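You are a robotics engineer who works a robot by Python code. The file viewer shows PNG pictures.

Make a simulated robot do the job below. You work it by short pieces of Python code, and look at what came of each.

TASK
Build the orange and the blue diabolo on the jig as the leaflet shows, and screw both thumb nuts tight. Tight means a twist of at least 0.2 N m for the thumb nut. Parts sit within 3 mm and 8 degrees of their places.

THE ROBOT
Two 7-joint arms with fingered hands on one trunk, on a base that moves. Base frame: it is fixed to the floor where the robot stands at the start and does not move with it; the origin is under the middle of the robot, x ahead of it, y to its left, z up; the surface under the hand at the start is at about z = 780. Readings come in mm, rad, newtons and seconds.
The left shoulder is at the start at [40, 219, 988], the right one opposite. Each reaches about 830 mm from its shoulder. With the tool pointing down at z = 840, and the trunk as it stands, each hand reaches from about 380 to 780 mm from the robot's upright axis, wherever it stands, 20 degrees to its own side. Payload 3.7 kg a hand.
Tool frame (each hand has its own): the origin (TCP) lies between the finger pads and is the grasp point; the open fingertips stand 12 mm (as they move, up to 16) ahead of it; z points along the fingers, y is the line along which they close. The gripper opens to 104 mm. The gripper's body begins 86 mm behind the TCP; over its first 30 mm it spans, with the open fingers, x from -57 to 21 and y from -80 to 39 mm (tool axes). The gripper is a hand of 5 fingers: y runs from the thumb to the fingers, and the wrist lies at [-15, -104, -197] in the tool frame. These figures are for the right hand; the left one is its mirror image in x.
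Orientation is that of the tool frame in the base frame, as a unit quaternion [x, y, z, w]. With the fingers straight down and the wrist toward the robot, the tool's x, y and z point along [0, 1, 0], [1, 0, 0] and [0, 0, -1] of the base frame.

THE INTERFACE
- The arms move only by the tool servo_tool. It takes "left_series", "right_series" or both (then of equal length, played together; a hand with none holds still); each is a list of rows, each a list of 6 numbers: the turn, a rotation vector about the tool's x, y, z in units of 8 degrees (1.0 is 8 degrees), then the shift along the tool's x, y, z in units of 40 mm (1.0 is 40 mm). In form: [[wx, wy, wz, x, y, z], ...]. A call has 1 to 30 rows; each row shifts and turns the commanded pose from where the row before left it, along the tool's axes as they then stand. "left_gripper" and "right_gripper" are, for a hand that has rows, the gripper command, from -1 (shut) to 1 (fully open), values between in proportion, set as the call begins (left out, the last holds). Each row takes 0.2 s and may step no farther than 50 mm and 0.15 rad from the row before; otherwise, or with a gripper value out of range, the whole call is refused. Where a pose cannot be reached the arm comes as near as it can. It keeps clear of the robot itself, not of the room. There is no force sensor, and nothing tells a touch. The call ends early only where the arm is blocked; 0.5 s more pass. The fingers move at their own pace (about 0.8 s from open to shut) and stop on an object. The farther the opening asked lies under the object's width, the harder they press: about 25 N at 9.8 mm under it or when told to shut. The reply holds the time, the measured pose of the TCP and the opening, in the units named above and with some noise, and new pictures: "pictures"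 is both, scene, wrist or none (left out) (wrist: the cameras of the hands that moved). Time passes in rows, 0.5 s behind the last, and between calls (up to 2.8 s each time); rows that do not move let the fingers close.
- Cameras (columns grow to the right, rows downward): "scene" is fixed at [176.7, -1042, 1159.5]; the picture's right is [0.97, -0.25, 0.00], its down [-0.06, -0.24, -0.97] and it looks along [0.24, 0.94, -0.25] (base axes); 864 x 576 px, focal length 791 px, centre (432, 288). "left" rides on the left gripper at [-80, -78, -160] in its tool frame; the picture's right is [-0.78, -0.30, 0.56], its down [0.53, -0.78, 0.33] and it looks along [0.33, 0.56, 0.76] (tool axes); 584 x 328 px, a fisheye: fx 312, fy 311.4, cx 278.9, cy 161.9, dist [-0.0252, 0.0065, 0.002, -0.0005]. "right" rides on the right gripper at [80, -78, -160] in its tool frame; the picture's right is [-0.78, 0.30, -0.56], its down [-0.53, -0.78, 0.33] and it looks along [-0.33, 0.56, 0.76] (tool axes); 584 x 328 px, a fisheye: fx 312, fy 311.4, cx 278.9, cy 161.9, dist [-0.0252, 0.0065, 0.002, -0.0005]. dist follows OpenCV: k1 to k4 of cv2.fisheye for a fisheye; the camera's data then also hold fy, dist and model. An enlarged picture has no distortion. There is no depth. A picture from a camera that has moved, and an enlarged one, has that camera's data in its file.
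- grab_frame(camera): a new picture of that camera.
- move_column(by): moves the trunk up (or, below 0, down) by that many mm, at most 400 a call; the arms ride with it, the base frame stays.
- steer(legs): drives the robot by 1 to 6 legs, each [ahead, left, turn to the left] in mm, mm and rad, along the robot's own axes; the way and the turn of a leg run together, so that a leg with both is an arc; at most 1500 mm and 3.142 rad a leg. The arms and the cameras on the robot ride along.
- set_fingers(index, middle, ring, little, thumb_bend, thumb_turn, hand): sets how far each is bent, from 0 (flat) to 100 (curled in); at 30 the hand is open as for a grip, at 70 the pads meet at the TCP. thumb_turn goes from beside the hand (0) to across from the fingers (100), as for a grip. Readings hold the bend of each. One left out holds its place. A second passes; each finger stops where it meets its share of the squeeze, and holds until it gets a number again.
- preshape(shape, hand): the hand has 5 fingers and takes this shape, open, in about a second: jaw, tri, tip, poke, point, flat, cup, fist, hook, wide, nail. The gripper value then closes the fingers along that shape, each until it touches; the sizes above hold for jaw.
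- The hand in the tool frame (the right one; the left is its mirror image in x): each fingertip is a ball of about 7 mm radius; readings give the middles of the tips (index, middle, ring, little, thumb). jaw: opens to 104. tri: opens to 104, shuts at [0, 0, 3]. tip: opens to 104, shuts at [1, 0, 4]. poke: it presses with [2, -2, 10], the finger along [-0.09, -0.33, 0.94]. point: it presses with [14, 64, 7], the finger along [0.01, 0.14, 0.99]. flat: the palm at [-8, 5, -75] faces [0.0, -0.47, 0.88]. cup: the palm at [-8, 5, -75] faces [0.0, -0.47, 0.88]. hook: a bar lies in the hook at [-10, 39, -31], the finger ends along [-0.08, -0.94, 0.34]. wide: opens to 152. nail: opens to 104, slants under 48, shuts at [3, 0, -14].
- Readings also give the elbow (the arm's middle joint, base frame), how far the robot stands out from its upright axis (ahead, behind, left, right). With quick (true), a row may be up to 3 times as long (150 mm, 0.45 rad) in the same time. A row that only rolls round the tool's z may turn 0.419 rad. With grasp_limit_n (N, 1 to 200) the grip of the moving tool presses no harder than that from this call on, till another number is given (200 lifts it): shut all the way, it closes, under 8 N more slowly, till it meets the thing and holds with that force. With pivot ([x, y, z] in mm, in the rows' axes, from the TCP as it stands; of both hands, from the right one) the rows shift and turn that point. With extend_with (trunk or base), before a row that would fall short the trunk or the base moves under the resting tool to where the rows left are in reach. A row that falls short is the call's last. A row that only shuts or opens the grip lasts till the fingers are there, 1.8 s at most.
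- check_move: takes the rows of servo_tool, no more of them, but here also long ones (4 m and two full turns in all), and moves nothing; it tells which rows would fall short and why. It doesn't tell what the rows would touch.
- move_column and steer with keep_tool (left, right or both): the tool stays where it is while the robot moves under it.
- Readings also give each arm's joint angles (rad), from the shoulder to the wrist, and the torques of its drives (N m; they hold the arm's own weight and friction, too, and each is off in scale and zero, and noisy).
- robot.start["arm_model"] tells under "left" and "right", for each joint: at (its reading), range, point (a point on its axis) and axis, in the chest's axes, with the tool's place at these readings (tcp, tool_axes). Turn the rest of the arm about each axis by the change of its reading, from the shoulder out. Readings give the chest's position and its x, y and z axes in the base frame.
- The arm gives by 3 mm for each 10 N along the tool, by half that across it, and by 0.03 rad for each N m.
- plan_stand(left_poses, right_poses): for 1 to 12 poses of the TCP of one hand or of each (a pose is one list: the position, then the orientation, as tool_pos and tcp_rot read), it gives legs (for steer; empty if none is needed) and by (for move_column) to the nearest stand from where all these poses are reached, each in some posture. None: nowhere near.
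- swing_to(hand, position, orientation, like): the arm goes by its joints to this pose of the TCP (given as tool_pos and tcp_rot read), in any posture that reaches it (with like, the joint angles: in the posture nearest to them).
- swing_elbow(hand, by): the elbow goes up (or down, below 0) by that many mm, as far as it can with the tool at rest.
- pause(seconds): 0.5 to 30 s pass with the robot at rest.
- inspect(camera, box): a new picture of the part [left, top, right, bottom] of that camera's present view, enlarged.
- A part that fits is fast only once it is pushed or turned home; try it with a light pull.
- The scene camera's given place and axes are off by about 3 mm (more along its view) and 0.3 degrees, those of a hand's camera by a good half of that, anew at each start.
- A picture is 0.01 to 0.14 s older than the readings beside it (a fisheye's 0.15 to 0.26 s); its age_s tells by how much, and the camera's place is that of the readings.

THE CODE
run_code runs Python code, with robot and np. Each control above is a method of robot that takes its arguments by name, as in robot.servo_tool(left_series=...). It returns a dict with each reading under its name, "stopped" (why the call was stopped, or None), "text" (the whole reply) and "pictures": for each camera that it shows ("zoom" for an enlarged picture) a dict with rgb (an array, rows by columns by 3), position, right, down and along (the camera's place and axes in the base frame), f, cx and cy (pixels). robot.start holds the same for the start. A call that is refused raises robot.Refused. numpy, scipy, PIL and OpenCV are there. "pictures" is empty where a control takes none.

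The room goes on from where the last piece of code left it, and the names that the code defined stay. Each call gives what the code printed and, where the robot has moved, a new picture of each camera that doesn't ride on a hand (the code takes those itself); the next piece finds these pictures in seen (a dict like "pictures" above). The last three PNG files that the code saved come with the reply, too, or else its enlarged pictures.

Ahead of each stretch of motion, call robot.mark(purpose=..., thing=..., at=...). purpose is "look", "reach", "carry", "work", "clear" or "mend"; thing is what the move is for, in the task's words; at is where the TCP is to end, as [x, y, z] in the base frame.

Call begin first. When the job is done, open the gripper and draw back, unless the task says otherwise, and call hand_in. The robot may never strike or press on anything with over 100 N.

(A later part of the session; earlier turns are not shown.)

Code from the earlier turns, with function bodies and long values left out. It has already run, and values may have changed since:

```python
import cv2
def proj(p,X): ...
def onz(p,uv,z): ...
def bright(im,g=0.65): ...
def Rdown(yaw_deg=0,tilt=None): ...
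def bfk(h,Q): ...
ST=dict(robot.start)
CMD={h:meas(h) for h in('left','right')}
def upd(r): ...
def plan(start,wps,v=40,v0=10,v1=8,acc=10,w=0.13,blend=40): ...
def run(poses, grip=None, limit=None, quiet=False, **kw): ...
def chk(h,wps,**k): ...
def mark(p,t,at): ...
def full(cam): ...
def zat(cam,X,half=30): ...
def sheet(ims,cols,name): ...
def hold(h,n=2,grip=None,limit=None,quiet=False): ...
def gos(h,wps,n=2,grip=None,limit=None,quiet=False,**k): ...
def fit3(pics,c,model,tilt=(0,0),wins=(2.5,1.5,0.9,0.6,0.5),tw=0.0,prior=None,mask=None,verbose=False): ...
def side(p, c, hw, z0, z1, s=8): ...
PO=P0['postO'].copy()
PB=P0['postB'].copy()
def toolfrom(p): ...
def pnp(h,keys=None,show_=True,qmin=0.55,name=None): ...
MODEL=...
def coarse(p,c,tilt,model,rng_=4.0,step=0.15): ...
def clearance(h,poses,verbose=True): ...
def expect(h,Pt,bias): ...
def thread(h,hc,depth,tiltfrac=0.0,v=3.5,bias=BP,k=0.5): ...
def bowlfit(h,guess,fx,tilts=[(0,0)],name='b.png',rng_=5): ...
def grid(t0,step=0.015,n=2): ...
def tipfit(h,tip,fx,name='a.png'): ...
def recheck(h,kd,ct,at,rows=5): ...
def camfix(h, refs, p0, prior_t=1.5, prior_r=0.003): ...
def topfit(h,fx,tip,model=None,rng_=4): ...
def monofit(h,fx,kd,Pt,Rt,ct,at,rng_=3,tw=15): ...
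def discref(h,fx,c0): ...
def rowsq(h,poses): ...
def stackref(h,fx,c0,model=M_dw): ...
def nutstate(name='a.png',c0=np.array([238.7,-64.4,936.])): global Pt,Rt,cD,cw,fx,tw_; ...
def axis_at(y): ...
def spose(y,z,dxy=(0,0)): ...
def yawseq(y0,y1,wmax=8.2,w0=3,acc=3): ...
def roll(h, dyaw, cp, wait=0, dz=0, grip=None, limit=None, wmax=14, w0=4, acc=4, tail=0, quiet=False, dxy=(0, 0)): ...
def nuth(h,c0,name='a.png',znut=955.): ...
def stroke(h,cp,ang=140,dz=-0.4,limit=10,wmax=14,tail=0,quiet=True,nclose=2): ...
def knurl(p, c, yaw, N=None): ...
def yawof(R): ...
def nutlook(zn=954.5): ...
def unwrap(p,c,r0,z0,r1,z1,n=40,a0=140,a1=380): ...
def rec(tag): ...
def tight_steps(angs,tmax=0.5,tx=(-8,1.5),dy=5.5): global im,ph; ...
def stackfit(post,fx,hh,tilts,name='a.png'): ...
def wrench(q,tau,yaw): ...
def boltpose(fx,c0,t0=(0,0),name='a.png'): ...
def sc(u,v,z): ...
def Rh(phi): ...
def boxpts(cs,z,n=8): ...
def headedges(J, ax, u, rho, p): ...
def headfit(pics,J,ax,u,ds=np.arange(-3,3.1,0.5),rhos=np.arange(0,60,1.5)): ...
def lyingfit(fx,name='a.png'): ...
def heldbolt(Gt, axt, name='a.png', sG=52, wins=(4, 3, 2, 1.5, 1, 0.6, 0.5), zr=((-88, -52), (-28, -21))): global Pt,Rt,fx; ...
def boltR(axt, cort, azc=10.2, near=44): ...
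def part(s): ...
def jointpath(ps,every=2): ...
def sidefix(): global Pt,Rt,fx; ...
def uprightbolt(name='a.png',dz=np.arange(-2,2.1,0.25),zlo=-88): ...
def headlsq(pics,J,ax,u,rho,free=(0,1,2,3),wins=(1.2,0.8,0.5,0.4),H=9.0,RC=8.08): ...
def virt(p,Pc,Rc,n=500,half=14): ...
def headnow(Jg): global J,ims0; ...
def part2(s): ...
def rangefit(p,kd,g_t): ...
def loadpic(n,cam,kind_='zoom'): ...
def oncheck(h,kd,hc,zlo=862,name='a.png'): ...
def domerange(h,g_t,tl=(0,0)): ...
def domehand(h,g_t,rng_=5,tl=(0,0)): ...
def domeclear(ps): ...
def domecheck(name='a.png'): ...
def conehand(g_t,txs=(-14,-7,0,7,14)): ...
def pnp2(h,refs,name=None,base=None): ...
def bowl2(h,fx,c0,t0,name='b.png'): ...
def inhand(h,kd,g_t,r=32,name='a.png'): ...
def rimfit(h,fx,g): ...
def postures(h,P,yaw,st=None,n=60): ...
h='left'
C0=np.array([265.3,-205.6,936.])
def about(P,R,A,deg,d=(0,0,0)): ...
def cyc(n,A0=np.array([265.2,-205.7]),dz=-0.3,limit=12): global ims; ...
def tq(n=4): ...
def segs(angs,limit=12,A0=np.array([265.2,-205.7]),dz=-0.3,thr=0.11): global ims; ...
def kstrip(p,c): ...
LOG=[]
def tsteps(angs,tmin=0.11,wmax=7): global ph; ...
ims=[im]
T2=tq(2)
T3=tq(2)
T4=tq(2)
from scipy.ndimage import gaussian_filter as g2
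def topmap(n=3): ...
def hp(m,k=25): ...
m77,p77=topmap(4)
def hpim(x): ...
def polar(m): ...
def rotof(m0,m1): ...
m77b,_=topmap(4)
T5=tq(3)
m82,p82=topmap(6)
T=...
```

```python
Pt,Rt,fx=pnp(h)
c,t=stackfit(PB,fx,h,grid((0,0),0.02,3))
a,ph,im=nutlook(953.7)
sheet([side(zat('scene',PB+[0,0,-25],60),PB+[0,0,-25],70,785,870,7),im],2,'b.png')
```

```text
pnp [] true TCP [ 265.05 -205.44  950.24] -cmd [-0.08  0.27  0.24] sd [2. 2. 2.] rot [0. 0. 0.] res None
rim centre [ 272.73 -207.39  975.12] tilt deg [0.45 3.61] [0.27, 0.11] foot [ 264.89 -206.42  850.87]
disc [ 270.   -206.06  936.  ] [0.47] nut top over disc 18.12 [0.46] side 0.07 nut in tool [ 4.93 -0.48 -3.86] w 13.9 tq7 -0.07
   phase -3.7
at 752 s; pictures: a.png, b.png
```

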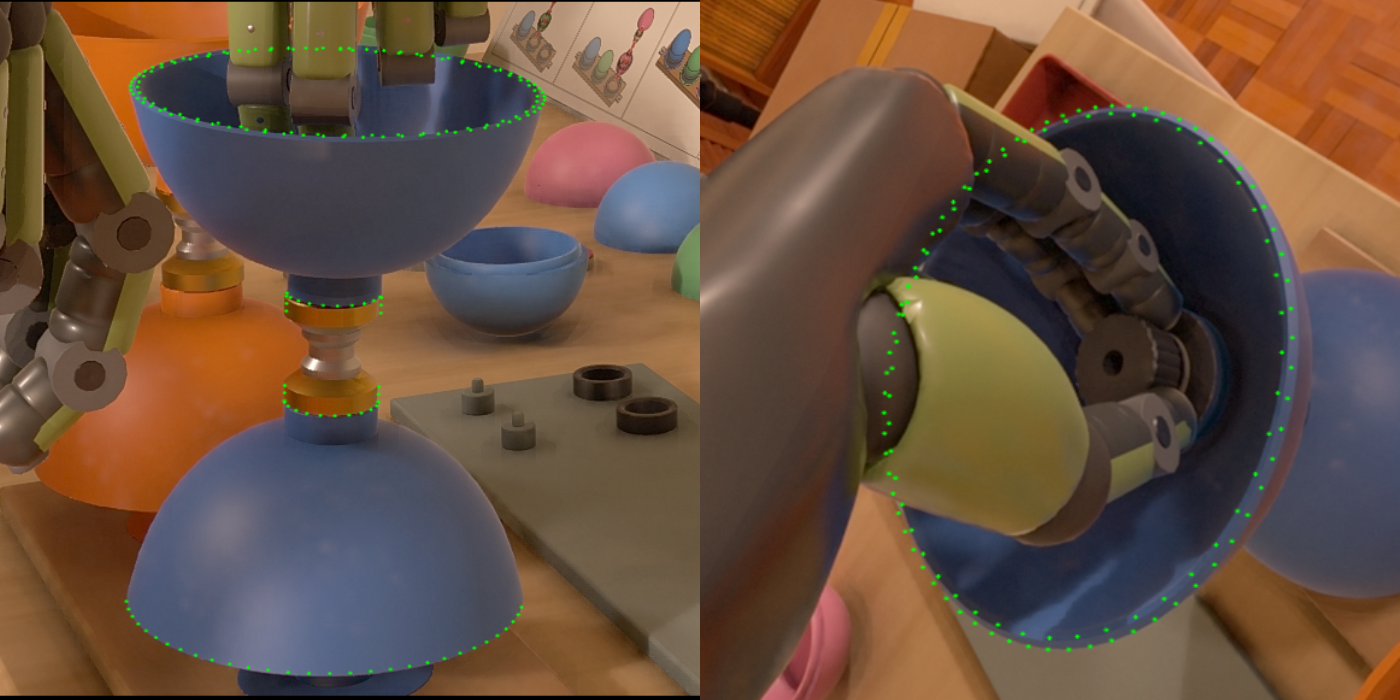

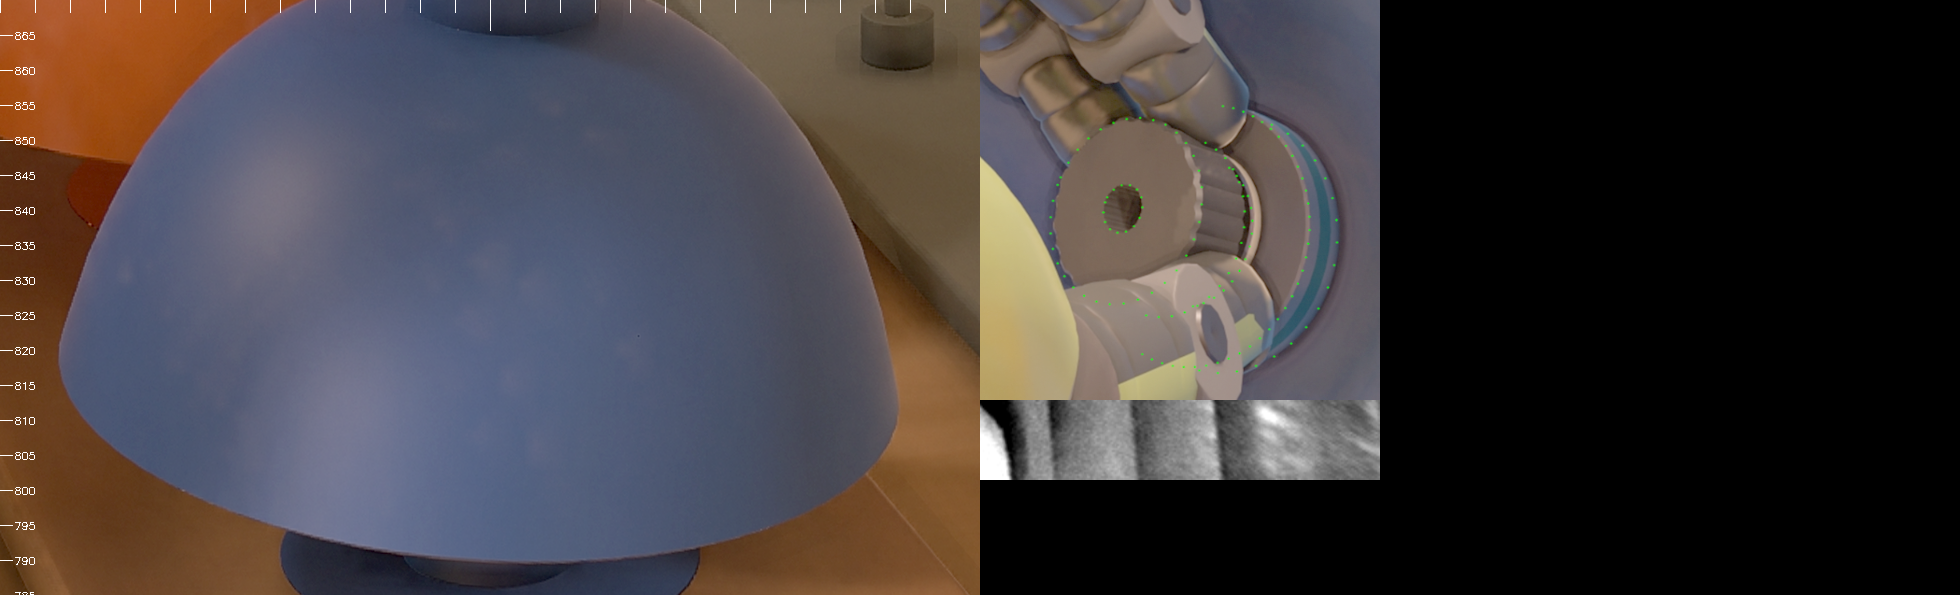

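```python
rec('now')
FREE=[([2.243,-0.208,-1.634,1.382,1.56,-1.466,1.511],[10.35,6.96,5.16,-2.52,-0.75,-0.02,0.18]),
([2.171,-0.211,-1.609,1.395,1.496,-1.487,1.534],[10.94,6.08,5.58,-1.82,-0.73,0.01,0.23]),
([1.515,0.11,-1.361,0.824,1.857,-1.232,-0.841],[16.76,-0.6,5.64,2.44,0.6,0.45,0.23]),
([1.812,-0.122,-1.37,0.97,2.19,-1.389,-0.859],[14.53,1.85,6.37,0.68,0.56,0.57,0.2]),
([1.848,-0.141,-1.424,0.944,2.232,-1.388,-0.869],[14.73,2.21,5.88,0.12,0.62,0.29,0.19]),
([1.85,-0.147,-1.426,0.937,2.238,-1.389,-0.871],[14.02,3.19,6.18,0.42,0.52,0.47,0.24]),
([1.859,-0.15,-1.438,0.929,2.25,-1.389,-0.878],[13.4,2.58,5.7,0.26,0.37,0.53,0.21]),
([1.847,-0.141,-1.421,0.948,2.229,-1.389,-0.862],[14.33,2.88,6.03,0.45,0.57,0.53,0.24]),
([1.847,-0.147,-1.419,0.944,2.224,-1.388,-0.864],[14.73,2.46,5.9,0.04,0.68,0.49,0.14]),
([1.848,-0.145,-1.431,0.944,2.238,-1.382,-0.866],[14.3,3.16,6.06,0.5,0.53,0.44,0.26]),
([1.848,-0.147,-1.429,0.941,2.236,-1.388,-0.874],[14.06,3.34,6.01,0.52,0.48,0.5,0.22]),
([1.852,-0.143,-1.443,0.942,2.25,-1.381,-0.88],[13.35,3.14,5.6,0.27,0.33,0.33,0.21]),
([1.847,-0.143,-1.433,0.949,2.236,-1.382,-0.874],[13.07,2.25,5.1,0.61,0.4,0.33,0.186]),
([1.967,-0.003,-1.496,1.485,1.55,-1.154,0.712],[13.42,3.8,7.78,-1.18,-0.69,0.8,0.28]),
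([2.014,-0.033,-1.534,1.501,1.504,-1.204,0.929],[12.23,3.55,6.86,-1.8,-0.7,0.63,0.25])]
FREE+=[(l[1],l[2]) for l in LOG[:6]]+[(l[1],l[2]) for l in LOG if l[0]=='open']
def geo(q,hh='left'):
    p,r,pts,axs=bfk(hh,np.array(q,float)[None]);return p[0],r[0],pts[0],axs[0]
def regress(q):
    p,R,pts,axs=geo(q);g=np.array([0,0,1.]);rows=[]
    W=p+R@[15,-104,-197]
    for j in range(7):
        a=axs[j];f=lambda v:a@np.cross(v,g)/1000
        row=[f(W-pts[j]),f(R[:,0]*1000),f(R[:,1]*1000)]
        row+=[f(pts[3]-pts[j]) if j<3 else 0,f(W-pts[j]) if j<4 else 0]
        rows.append(row+list(np.eye(7)[j]))
    return np.array(rows)
SIG=np.array([.45,.4,.35,.28,.1,.09,.03])
A_=np.vstack([regress(q)/SIG[:,None] for q,t in FREE]);b_=np.concatenate([np.array(t)/SIG for q,t in FREE])
pri=np.c_[np.zeros((7,5)),np.diag(1/np.array([1,1,1,.5,.2,.2,.1]))]
th=np.linalg.lstsq(np.vstack([A_,pri]),np.r_[b_,np.zeros(7)],rcond=None)[0];print(th.round(2))
res=np.array([np.array(t)-regress(q)@th for q,t in FREE]);print('res sd',res.std(0).round(3))
def wrench(q,t,n=1,nut=(0,0,2.),quiet=False):
    p,R,pts,axs=geo(q);X=p+R@np.array(nut)
    J=np.array([[axs[j]@np.cross(X-pts[j],R[:,k])/1000 for k in range(3)]+[axs[j]@R[:,k] for k in range(3)] for j in range(7)])
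    r=np.array(t)-regress(q)@th;sg=np.array([.45,.4,.35,.28,.07,.07,.025])*np.sqrt(np.r_[[.6]*6,.15]+np.r_[[.4]*6,.85]/n)
    pr=np.array([2,2,3,.04,.04,1.]);M=np.vstack([J/sg[:,None],np.diag(1/pr)]);w=np.linalg.lstsq(M,np.r_[r/sg,np.zeros(6)],rcond=None)[0]
    return w,np.sqrt(np.diag(np.linalg.inv(M.T@M)))
for l in LOG:
    w,s=wrench(l[1],l[2]);print(l[0],round(l[3]),'F',w[:3].round(1),'Tz %.3f +- %.3f'%(w[5],s[5]))
for nm,i,T in (('-62',-9,T2),('-69',-8,T3),('-77',-7,T4),('-82',-6,T5),('-103',-1,T)):
    l=[x for x in LOG if x[0]=='turn' and round(x[3])==int(nm)][-1]
    w,s=wrench(l[1],T,n=3);print('avg',nm,'F',w[:3].round(1),'Tz %.3f +- %.3f'%(w[5],s[5]))
```

```text
[-196.15   -0.09    0.85   21.61  216.52   -0.85    0.45    0.1     1.49   -0.09    0.01    0.16]
res sd [0.45 0.4  0.34 0.24 0.1  0.09 0.04]
grip -5 F [ 0.3 -0.5 -0.2] Tz -0.057 +- 0.037
turn -23 F [-0.1 -0.7 -0.2] Tz 0.038 +- 0.037
turn -41 F [ 0.1 -1.  -0.8] Tz 0.087 +- 0.038
turn -59 F [ 0.1  0.5 -0.2] Tz -0.034 +- 0.039
turn -77 F [-0.2 -0.  -0.2] Tz 0.011 +- 0.039
turn -95 F [ 0.   0.2 -0.3] Tz 0.014 +- 0.039
turn -113 F [-0.1  0.1 -0.9] Tz 0.195 +- 0.038
open -15 F [-0.1  0.5  1.1] Tz 0.016 +- 0.037
grip -15 F [ 0.7 -0.5 -0.2] Tz -0.023 +- 0.037
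turn -25 F [ 0.2 -0.7 -0.8] Tz 0.107 +- 0.037
turn -35 F [ 0.1 -0.4 -0.8] Tz 0.157 +- 0.038
turn -44 F [ 0.7  0.3 -0.1] Tz 0.057 +- 0.038
turn -53 F [ 1.2  0.5 -0.7] Tz 0.104 +- 0.039
turn -62 F [ 0.5 -0.3  1.6] Tz 0.204 +- 0.039
turn -69 F [ 0.1 -1.1 -0.3] Tz 0.213 +- 0.039
turn -77 F [0.9 0.1 1.3] Tz 0.266 +- 0.039
turn -82 F [ 0.5 -0.1 -0.3] Tz 0.218 +- 0.039
turn -89 F [ 0.8 -0.  -0.7] Tz 0.262 +- 0.039
turn -96 F [0.4 1.2 0.2] Tz 0.169 +- 0.039
turn -103 F [2.6 0.3 0.3] Tz 0.208 +- 0.039
now -103 F [ 1.9 -0.1  1. ] Tz 0.250 +- 0.039
avg -62 F [ 0.8 -0.   1.6] Tz 0.163 +- 0.031
avg -69 F [ 0.5 -0.7 -0.4] Tz 0.199 +- 0.031
avg -77 F [ 0.6 -0.3  0.4] Tz 0.203 +- 0.032
avg -82 F [ 0.7  0.  -0.4] Tz 0.149 +- 0.031
avg -103 F [2.3 0.3 0.8] Tz 0.216 +- 0.031
at 752 s; pictures: none, as the robot has not moved
```

```python
dome0=zat('scene',PB+[0,0,-15],62)
hold(h,2,grip=40)
Pt,Rt,fx=pnp(h)
c,t=stackfit(PB,fx,h,grid((0,0),0.02,3))
a,ph,im=nutlook(953.7);sheet([im],1,'b.png')
```

```text
left t 752.9 pos [ 266.7 -205.1  949.7] err [ 1.57  0.62 -0.3 ] rot err deg [-0.03 -0.23 -0.67] yaw -103.7 w 41.5 q [1.85, -0.073, -1.429, 1.103, 2.129, -1.255, -0.609] elb [190.6, 157.7, 1078.1] chest z 987.7
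pnp [] true TCP [ 266.11 -205.67  949.54] -cmd [ 0.98  0.05 -0.46] sd [2. 2. 2.] rot [0. 0. 0.] res None
rim centre [ 265.53 -206.43  975.08] tilt deg [0.02 0.39] [0.22, 0.27] foot [ 264.68 -206.39  850.58]
disc [ 265.26 -205.71  936.  ] [0.66] nut top over disc 17.63 [0.68] side 0.59 nut in tool [-1.21  0.65 -4.1 ] w 41.5 tq7 0.23
   phase -6.1
at 753 s; pictures: scene, a.png, b.png
```

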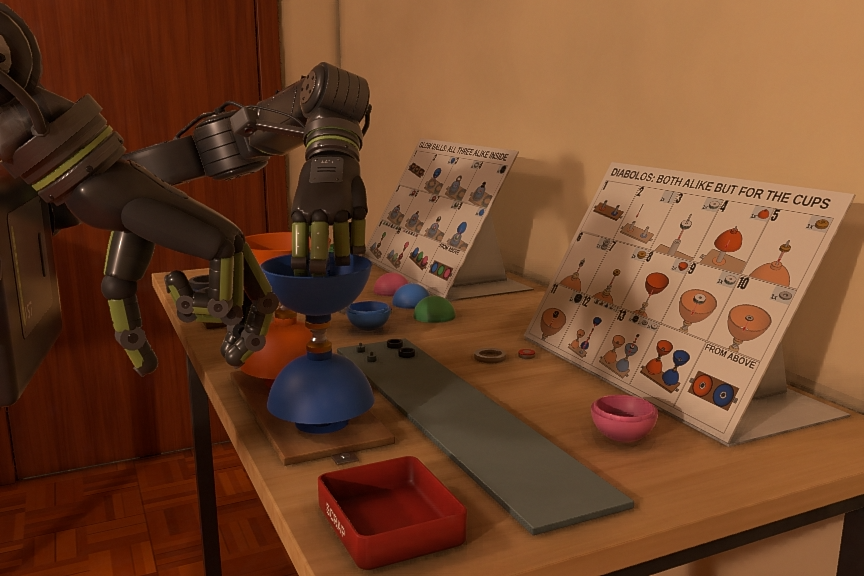

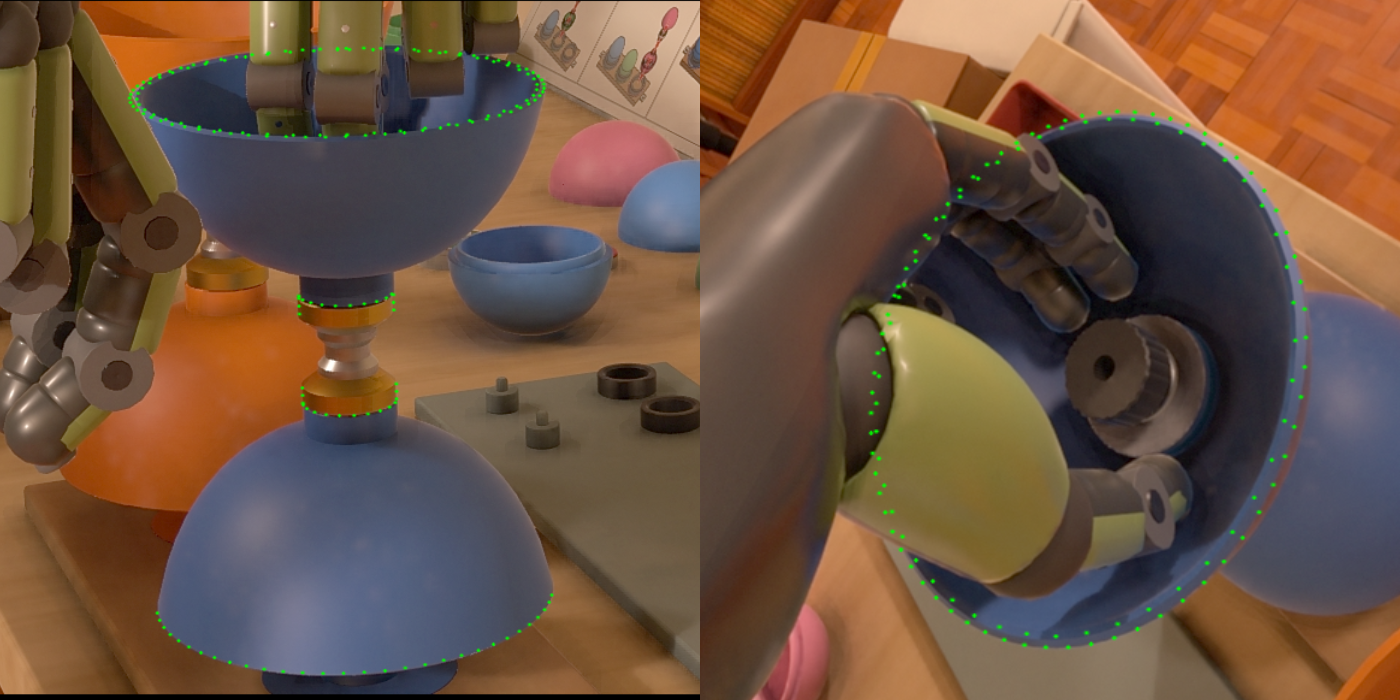

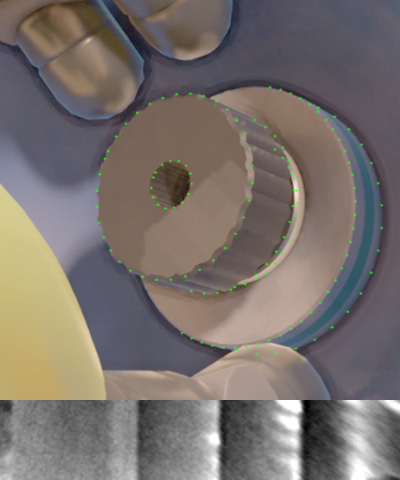

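```python
def domepic(n=3): return np.mean([zat('scene',PB+[0,0,-15],62)['rgb'].astype(float).mean(2) for i in range(n)],0)
A0=np.array([264.6,-205.9]);cp=np.array([-1.0,0.2,0.])
P,R=CMD[h];dxy=A0-(P+R@cp)[:2]
roll(h,-40-yawof(R),cp,wait=1,grip=36,wmax=13,dxy=dxy,dz=-0.3,quiet=True)
rec('open');print(ST[h+'_joint torques']);d0_=domepic();m0_,_=topmap(2)
hold(h,2,grip=0,limit=12,quiet=True)
hold(h,2,grip=0,limit=200);print(ST[h+'_fingertips'],ST[h+'_joint torques'])
rec('grip');a,ph,im=nutlook(953.5);ims=[im]
def tstep(ang):
    global ph
    ph0=ph;r=roll(h,-ang,cp,wmax=5,w0=4,acc=3,quiet=True);rec('turn');ft=ST[h+'_fingertips']
    w,s=wrench(LOG[-1][1],LOG[-1][2])
    print('yaw %.0f'%yawof(CMD[h][1]),'tq',ST[h+'_joint torques'],'F',w[:3].round(1),'Tz %.3f'%w[5],ft[0],ft[1],ft[4])
    a,im,p,c=nuth(h,C0,None,953.5);ph,ks=kstrip(p,c);ims.append(np.vstack([cv2.resize(im,(400,400)),ks]))
    Pc,Rc=toolfrom(p);xt=(Rc.T@(c-Pc))[0];print('   phase',ph,'LAG',round((ph-ph0+4)%15-4,1),'of',ang,'nut x',round(xt,1))
    return w,xt,ft
for ang in (10,8,7):
    w,xt,ft=tstep(ang)
    if abs(xt)>2.2 or abs(w[0])>1.8 or w[5]>0.31 or abs(ft[4][0])>4.5: print('stop');break
sheet([cv2.resize(x,(330,396)) for x in ims[-8:]],4,'a.png')
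```

```text
[11.9, 4.55, 6.06, -2.79, -0.36, 0.39, 0.17]
left t 757.8 pos [ 266.9 -206.6  950.5] err [ 1.81 -1.59  0.8 ] rot err deg [-0.06 -0.15 -0.61] yaw -40.6 w 15.7 q [2.224, -0.049, -1.77, 1.497, 1.744, -0.972, 0.909] elb [136.3, 164.1, 1176.0] chest z 987.5
[[-8.4, 14.6, 4.2], [9.9, 13.9, 2.5], [24.5, -6.1, -63.8], [36.9, -5.8, -69.5], [0.3, -17.2, 1.8]] [11.54, 5.62, 5.65, -2.59, -0.47, 0.39, 0.21]
disc [ 265.82 -205.98  936.  ] [0.64] nut top over disc 17.25 [0.52] side 0.15 nut in tool [-0.25 -0.37 -2.9 ] w 15.7 tq7 0.21
   phase -5.8
yaw -50 tq [13.13, 3.71, 6.56, -1.88, -0.5, 0.57, 0.21] F [ 0.1 -0.3 -0.4] Tz -0.021 [-10.3, 14.4, 3.8] [10.1, 13.3, 3.5] [-1.3, -17.3, 2.9]
disc [ 265.24 -205.38  936.  ] [0.64] nut top over disc 17.16 [0.56] side 0.25 nut in tool [-0.9  -0.42 -2.61] w 14.2 tq7 0.21
   phase -2.9 LAG 2.9 of 10 nut x -1.3
yaw -58 tq [12.71, 3.51, 6.85, -2.29, -0.38, 0.69, 0.11] F [ 0.5 -0.  -0.4] Tz 0.103 [-8.5, 13.8, 4.4] [9.7, 12.5, 2.8] [-3.3, -17.1, 2.7]
disc [ 264.72 -205.09  936.  ] [0.6] nut top over disc 16.79 [0.56] side 0.08 nut in tool [-1.02 -0.69 -2.28] w 14.9 tq7 0.11
   phase 2.5 LAG 5.4 of 8 nut x -1.4
yaw -65 tq [12.66, 2.21, 5.98, -1.1, -0.12, 0.64, 0.11] F [-0.4  0.3  2. ] Tz 0.118 [-7.5, 15.0, 4.9] [8.6, 12.0, 3.4] [-3.1, -18.0, 3.1]
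disc [ 265.01 -205.04  936.  ] [0.59] nut top over disc 16.88 [0.53] side 0.04 nut in tool [-1.2  -0.61 -2.47] w 14.6 tq7 0.11
   phase 6.8 LAG 4.3 of 7 nut x -2.1
at 761 s; pictures: scene, a.png
```

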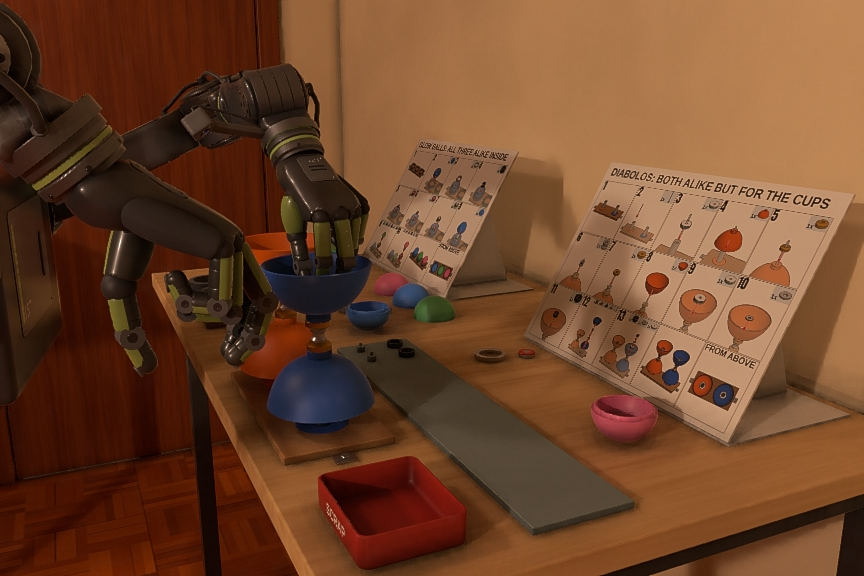

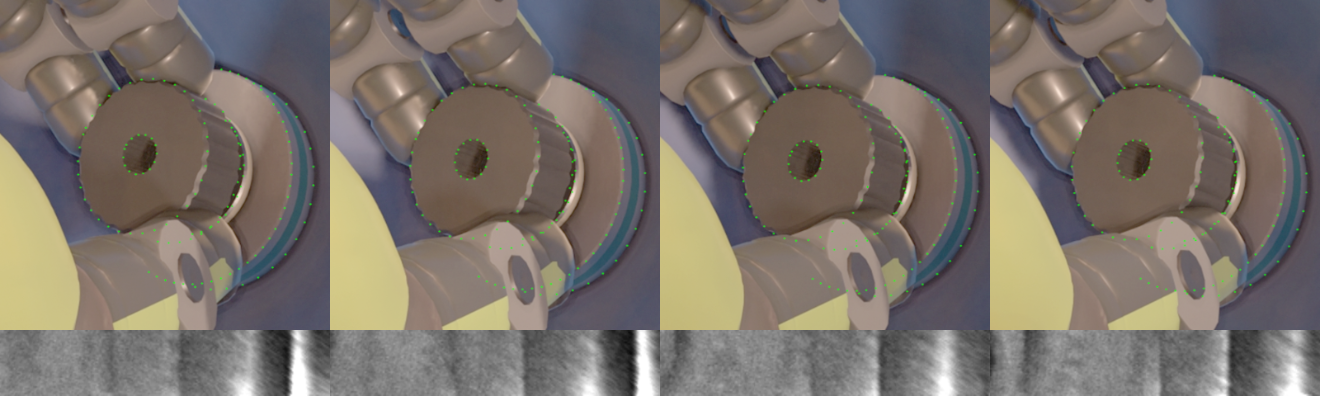

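```python
d1_=domepic()
def hp2(m): 
    d=g2(m,2.0)-g2(m,14);return np.repeat(np.clip(d*45+128,0,255).astype(np.uint8)[...,None],3,2)
print(d0_.shape)
sheet([hp2(dome0['rgb'].astype(float).mean(2)),hp2(d0_),hp2(d1_)],2,'a.png')
```

```text
(576, 864)
at 761 s; pictures: a.png
```

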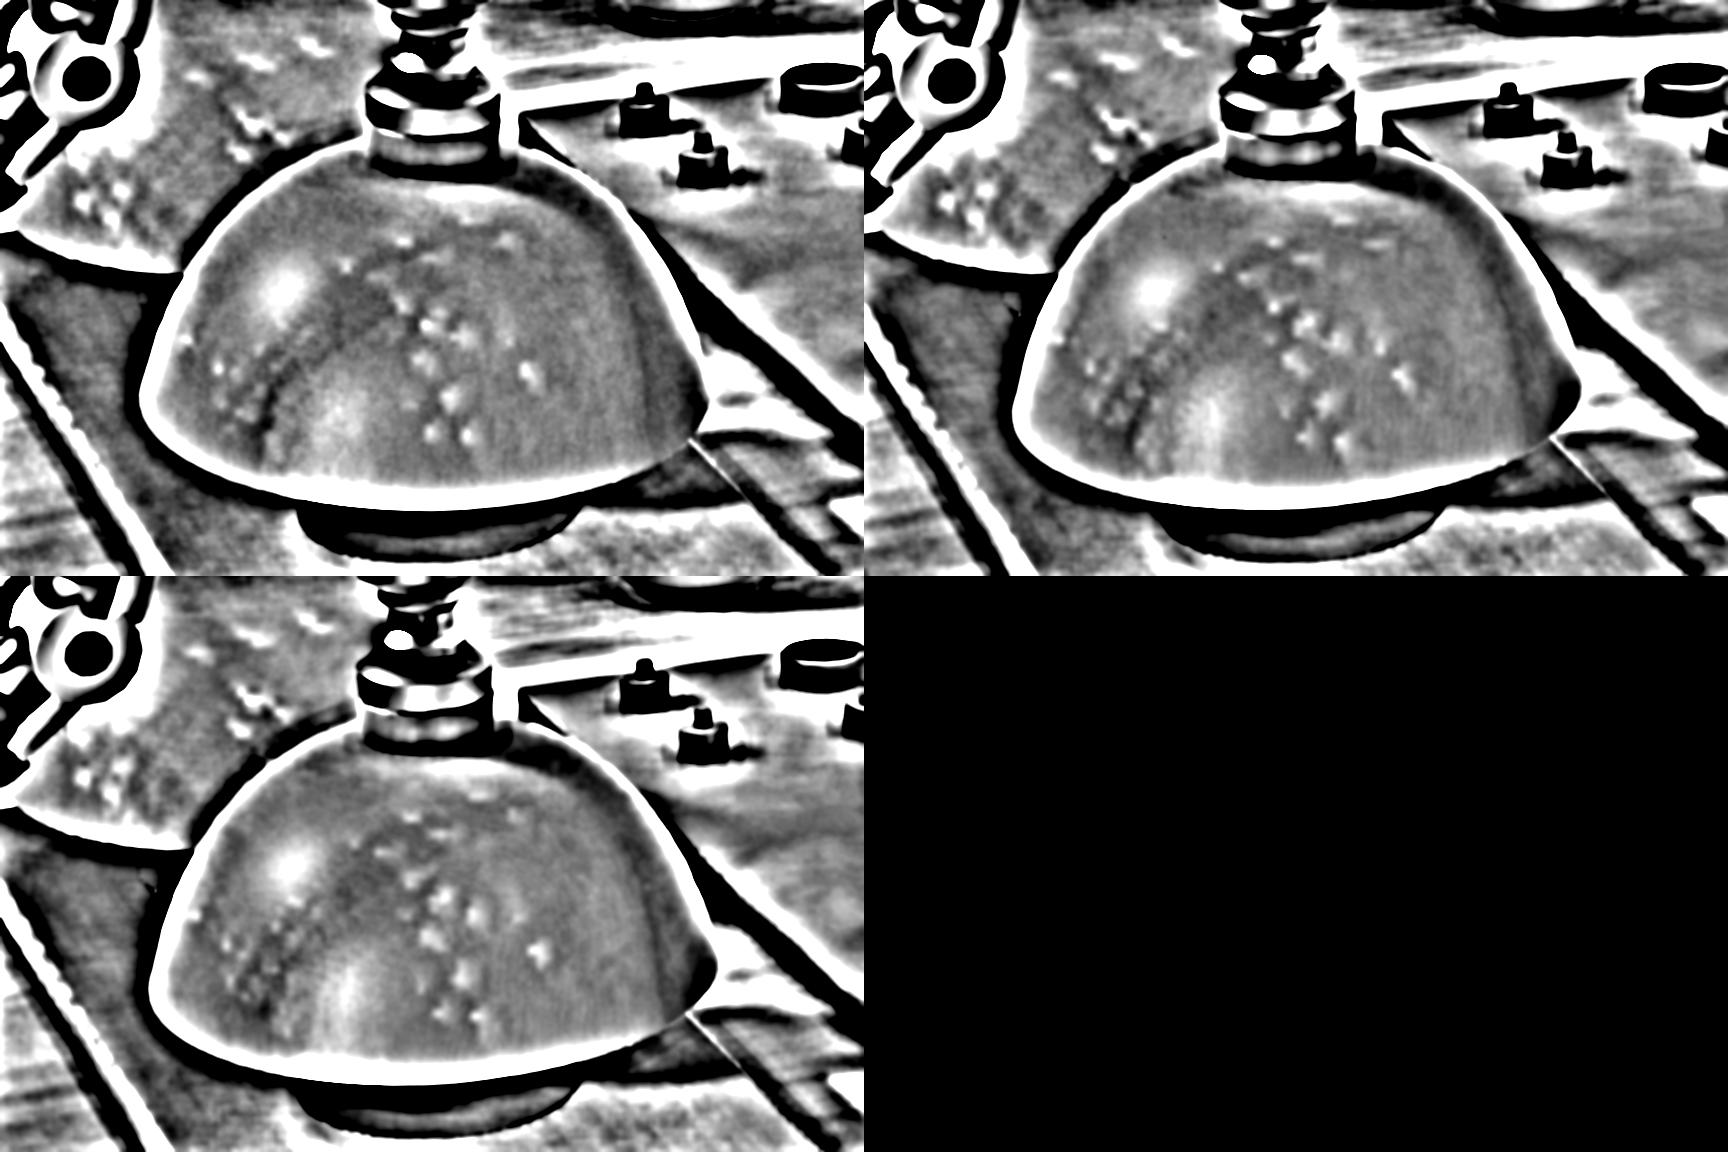

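```python
for ang in (7,7,6):
    w,xt,ft=tstep(ang)
    if abs(xt)>2.8 or abs(w[0])>1.8 or w[5]>0.31 or abs(ft[4][0])>5.5 or abs(ft[0][1]-ft[1][1])>4.5: print('stop');break
sheet([cv2.resize(x,(330,396)) for x in ims[-8:]],4,'a.png')
```

```text
yaw -72 tq [11.95, 2.06, 6.5, -0.26, 0.23, 0.33, -0.02] F [-1.1 -1.4  2.1] Tz 0.298 [-9.5, 15.0, 3.1] [8.7, 13.1, 2.9] [-3.1, -18.0, 3.1]
disc [ 261.95 -203.51  936.  ] [0.49] nut top over disc 19.02 [0.55] side 0.11 nut in tool [-3.09 -2.15 -5.01] w 14.1 tq7 -0.02
   phase 5.7 LAG -1.1 of 7 nut x -2.1
yaw -79 tq [12.06, 1.67, 6.31, -0.19, 0.26, 0.22, -0.06] F [-1.  -1.2  2.5] Tz 0.343 [-7.4, 14.9, 3.1] [8.7, 13.1, 2.9] [-2.3, -16.3, 3.4]
disc [ 263.98 -204.54  936.  ] [0.64] nut top over disc 16.94 [0.57] side 0.03 nut in tool [-1.35 -0.87 -2.87] w 14.5 tq7 -0.06
   phase 5.8 LAG 0.1 of 7 nut x -1.6
stop
at 762 s; pictures: scene, a.png
```

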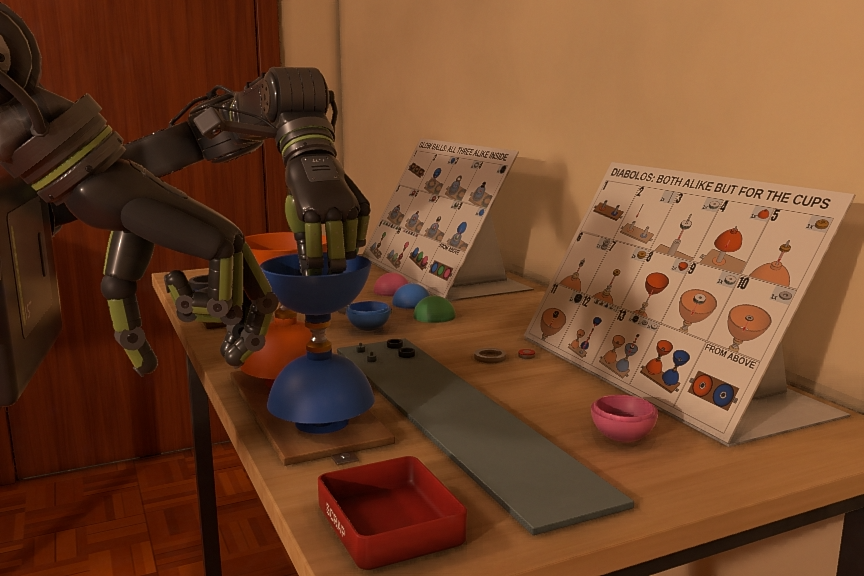

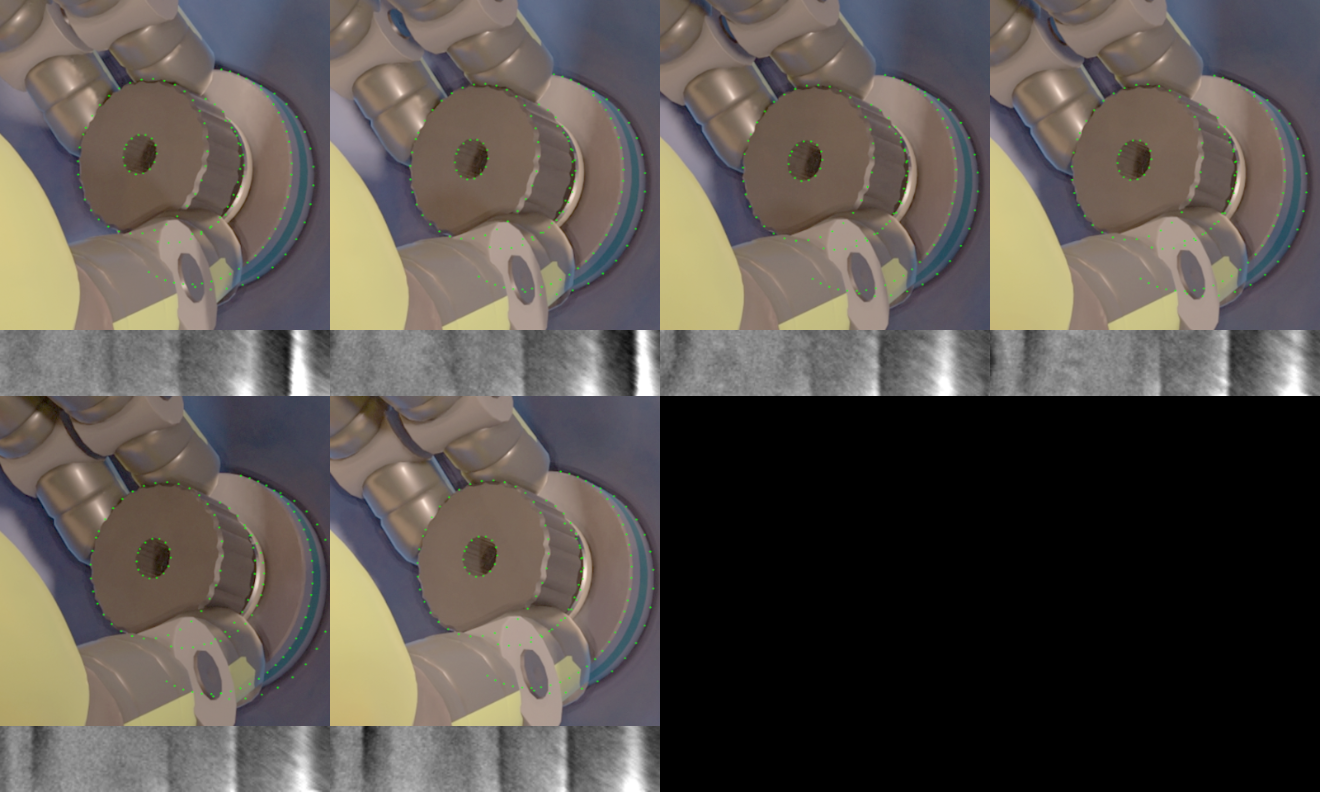

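```python
T=tq(2);w,s=wrench(LOG[-1][1],T,n=3);print('F',w[:3].round(1),'Tz %.3f +- %.3f'%(w[5],s[5]),ST[h+'_fingertips'])
a,ph,im=nutlook(953.5);d2_=domepic();sheet([hp2(d1_),hp2(d2_)],2,'a.png')
```

```text
tq7 [-0.06 -0.05 -0.02] mean -0.043 all [12.33  1.96  6.13 -0.44  0.01  0.4  -0.04]
F [-0.  -0.4  2.5] Tz 0.286 +- 0.032 [[-8.6, 14.8, 3.7], [9.1, 12.4, 4.2], [25.3, -4.1, -66.3], [36.8, -6.3, -70.9], [-0.3, -17.0, 2.8]]
disc [ 264.45 -204.66  936.  ] [0.61] nut top over disc 16.88 [0.59] side 0.06 nut in tool [-0.76 -0.67 -2.81] w 14.4 tq7 -0.02
   phase 2.5
at 763 s; pictures: scene, a.png
```

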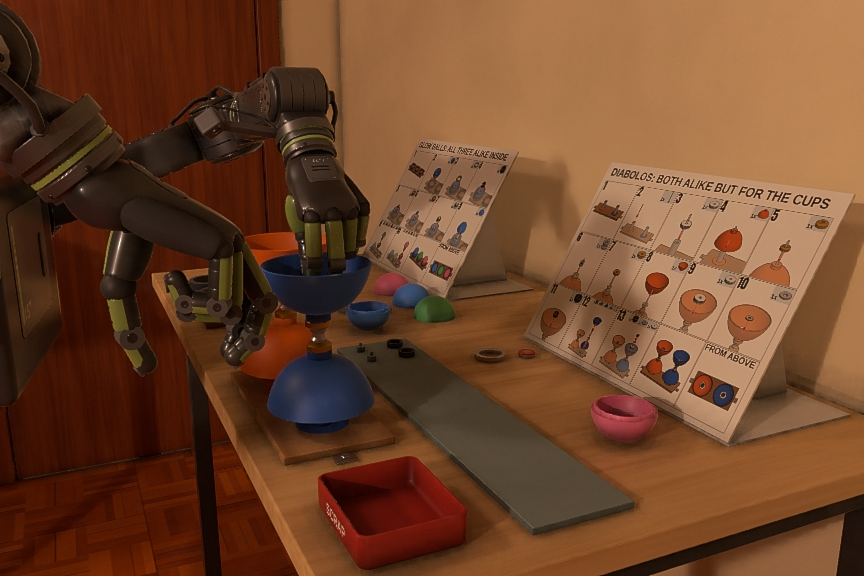

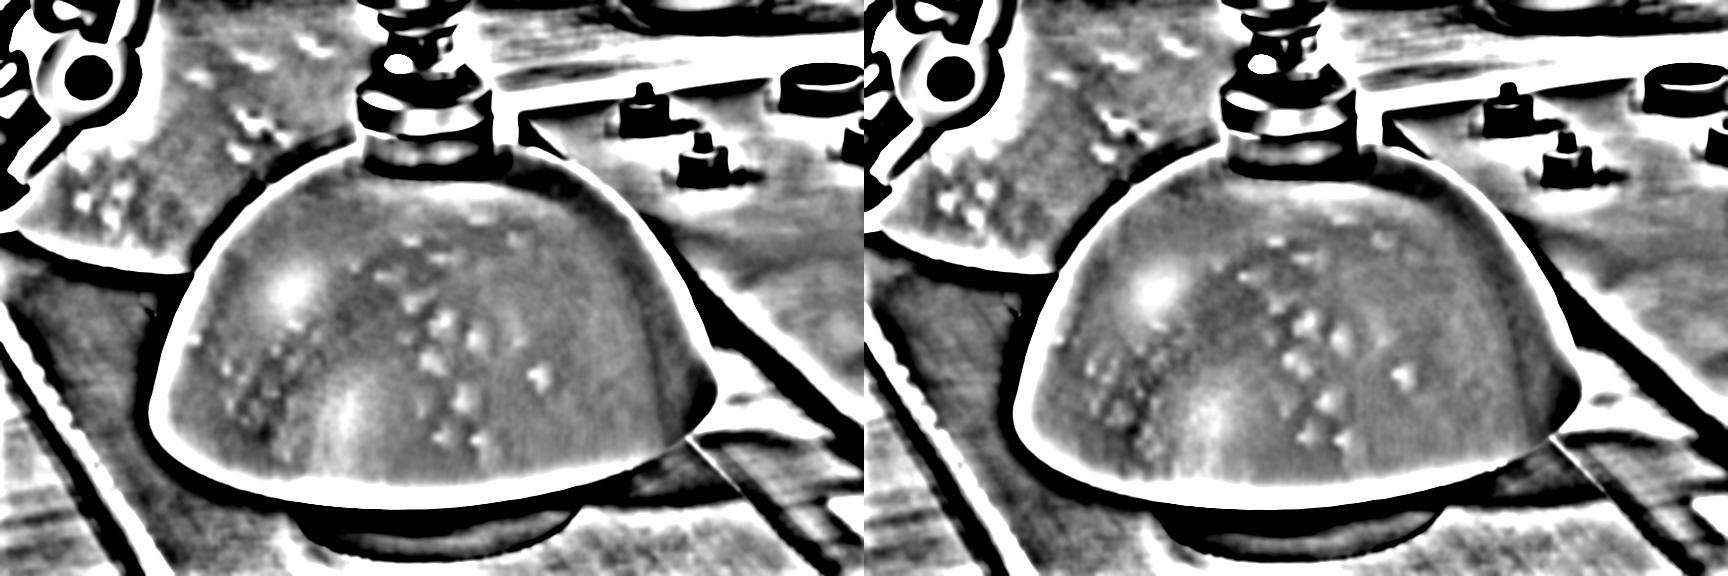

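```python
mark('clear','blue thumb nut',[225,150,1030])
hold(h,2,grip=42)
Pt,Rt,fx=pnp(h)
c,t=stackfit(PB,fx,h,grid((0,0),0.015,2))
a,ph,im=nutlook(953.5);sheet([im],1,'b.png')
P,R=CMD[h]
wpsL=[(P+[0,0,72],R,20),(np.array([225,150,1035.]),Rdown(-45))]
print(chk(h,wpsL)[:30]);clearance(h,plan(CMD[h],wpsL))
wpsR=[(np.array([105,-500,985.]),Rdown(5))];print(chk('right',wpsR)[:30]);clearance('right',plan(CMD['right'],wpsR))
```

```text
left t 764.6 pos [ 265.5 -205.9  949.3] err [-0.04 -0.39 -0.4 ] rot err deg [-0.1  -0.13 -0.56] yaw -79.6 w 43.8 q [1.925, 0.01, -1.506, 1.339, 1.92, -1.065, -0.03] elb [185.7, 178.3, 1102.0] chest z 987.4
pnp [] true TCP [ 265.95 -205.5   949.29] -cmd [ 0.4   0.02 -0.41] sd [2. 2. 2.] rot [0. 0. 0.] res None
rim centre [ 265.64 -207.1   975.21] tilt deg [0.13 0.39] [0.27, 0.36] foot [ 264.8  -206.81  850.71]
disc [ 265.33 -206.43  936.  ] [0.79] nut top over disc 17.08 [0.59] side 0.18 nut in tool [-0.89  0.94 -3.79] w 43.8 tq7 0.22
   phase -2.1
every row is in reach
left fin
clearance [(('base', 'bowlB'), 61), (('base', 'bowlO'), 68), (('base', 'boltB'), 96), (('fore', 'bowlO'), 113)] elbow [  28.  458. 1097.] q [ 2.21  1.03 -1.47  1.97  1.98 -1.39  0.28]
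every row is in reach
right fi
clearance [(('cam', 'bowlB'), 271), (('base', 'bowlB'), 272), (('upper', 'bowlB'), 272), (('stalk', 'bowlB'), 280)] elbow [-242. -532. 1020.] q [ 1.44  2.04 -0.79  2.01  1.94 -1.49  0.02]
at 765 s; pictures: scene, a.png, b.png
```

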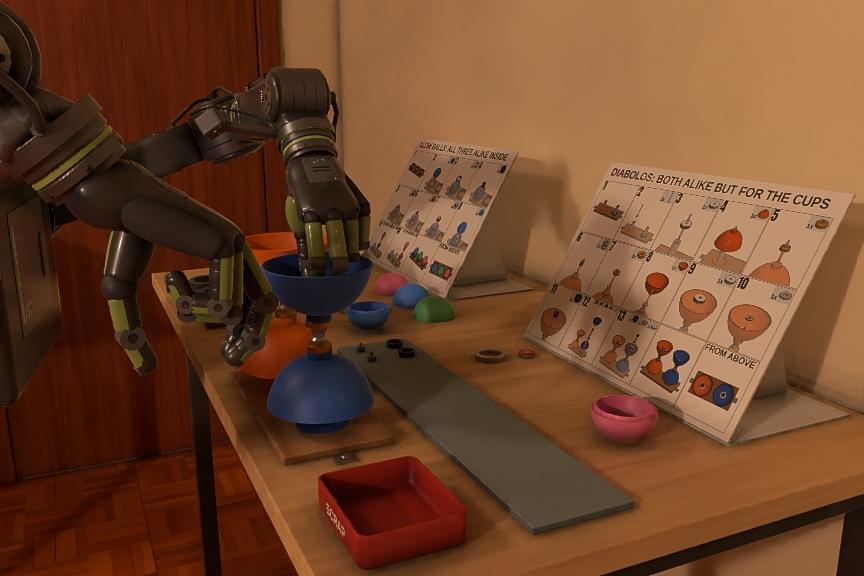

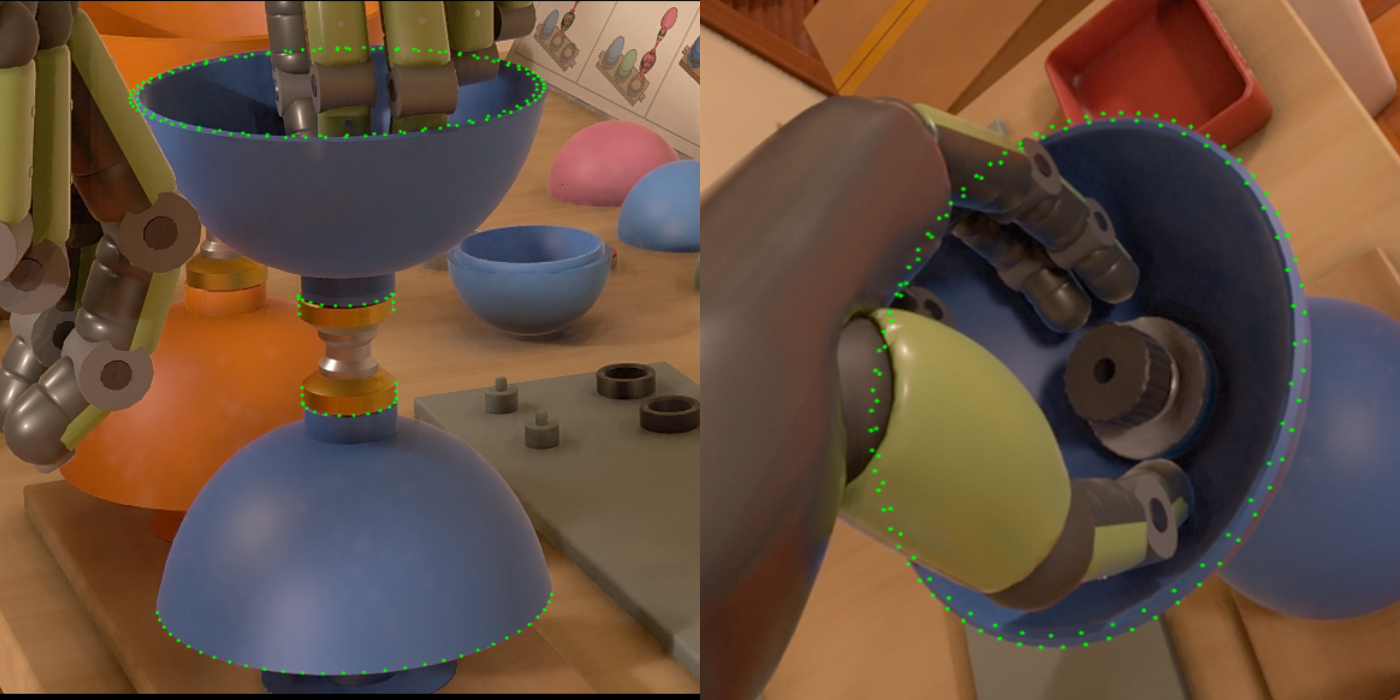

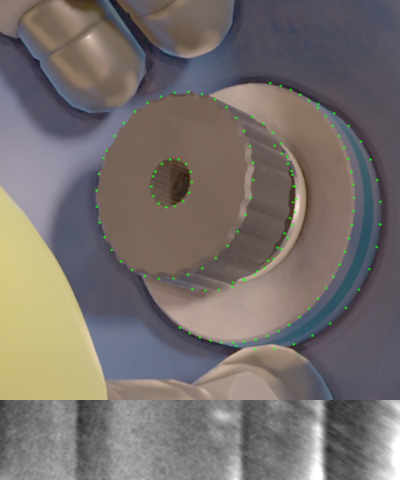

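```python
P,R=CMD[h]
gos(h,[(P+[0,0,75],R)],n=0,v=24,v0=6,v1=14,acc=7,quiet=True)
top=bright(full(h)['rgb'])
psL=plan(CMD[h],[(np.array([225,150,1035.]),Rdown(-45))],v=38,v0=12,v1=6,acc=8)
psR=plan(CMD['right'],wpsR,v=10,v0=4,v1=4,acc=3)
run({'left':psL,'right':psR},{'left':104,'right':104})
pause_=upd(robot.pause(seconds=1.0))
cB,tB=stackfit(PB,None,None,grid((0,0),0.015,2),'b.png')
cO,tO=stackfit(np.r_[PO[:2],855.],None,None,grid((0,0),0.015,2),'c.png')
sheet([top,bright(full('left')['rgb']),bright(full('right')['rgb'])],2,'a.png')
```

```text
left t 770.3 pos [ 227.4  149.  1036. ] err [ 2.4 -1.   1. ] rot err deg [-0.17 -0.19 -0.59] yaw -45.6 w 103.6 q [2.279, 1.026, -1.564, 1.967, 2.012, -1.34, 0.258] elb [22.4, 461.5, 1108.1] chest z 987.5
right t 770.3 pos [ 102.  -499.3  983.3] err [-3.   0.7 -1.7] rot err deg [-0.08 -0.08 -0.54] yaw 4.5 w 98.6 q [1.442, 2.054, -0.792, 2.018, 1.944, -1.482, 0.017] elb [-248.5, -526.2, 1019.6] chest z 987.5
rim centre [ 265.04 -209.02  976.01] tilt deg [0.39 0.21] [0.46] foot [ 264.59 -208.18  851.52]
rim centre [239.75 -69.6  976.31] tilt deg [0.27 0.41] [0.29] foot [238.85 -69.01 851.82]
at 771 s; pictures: scene, b.png, c.png, a.png
```

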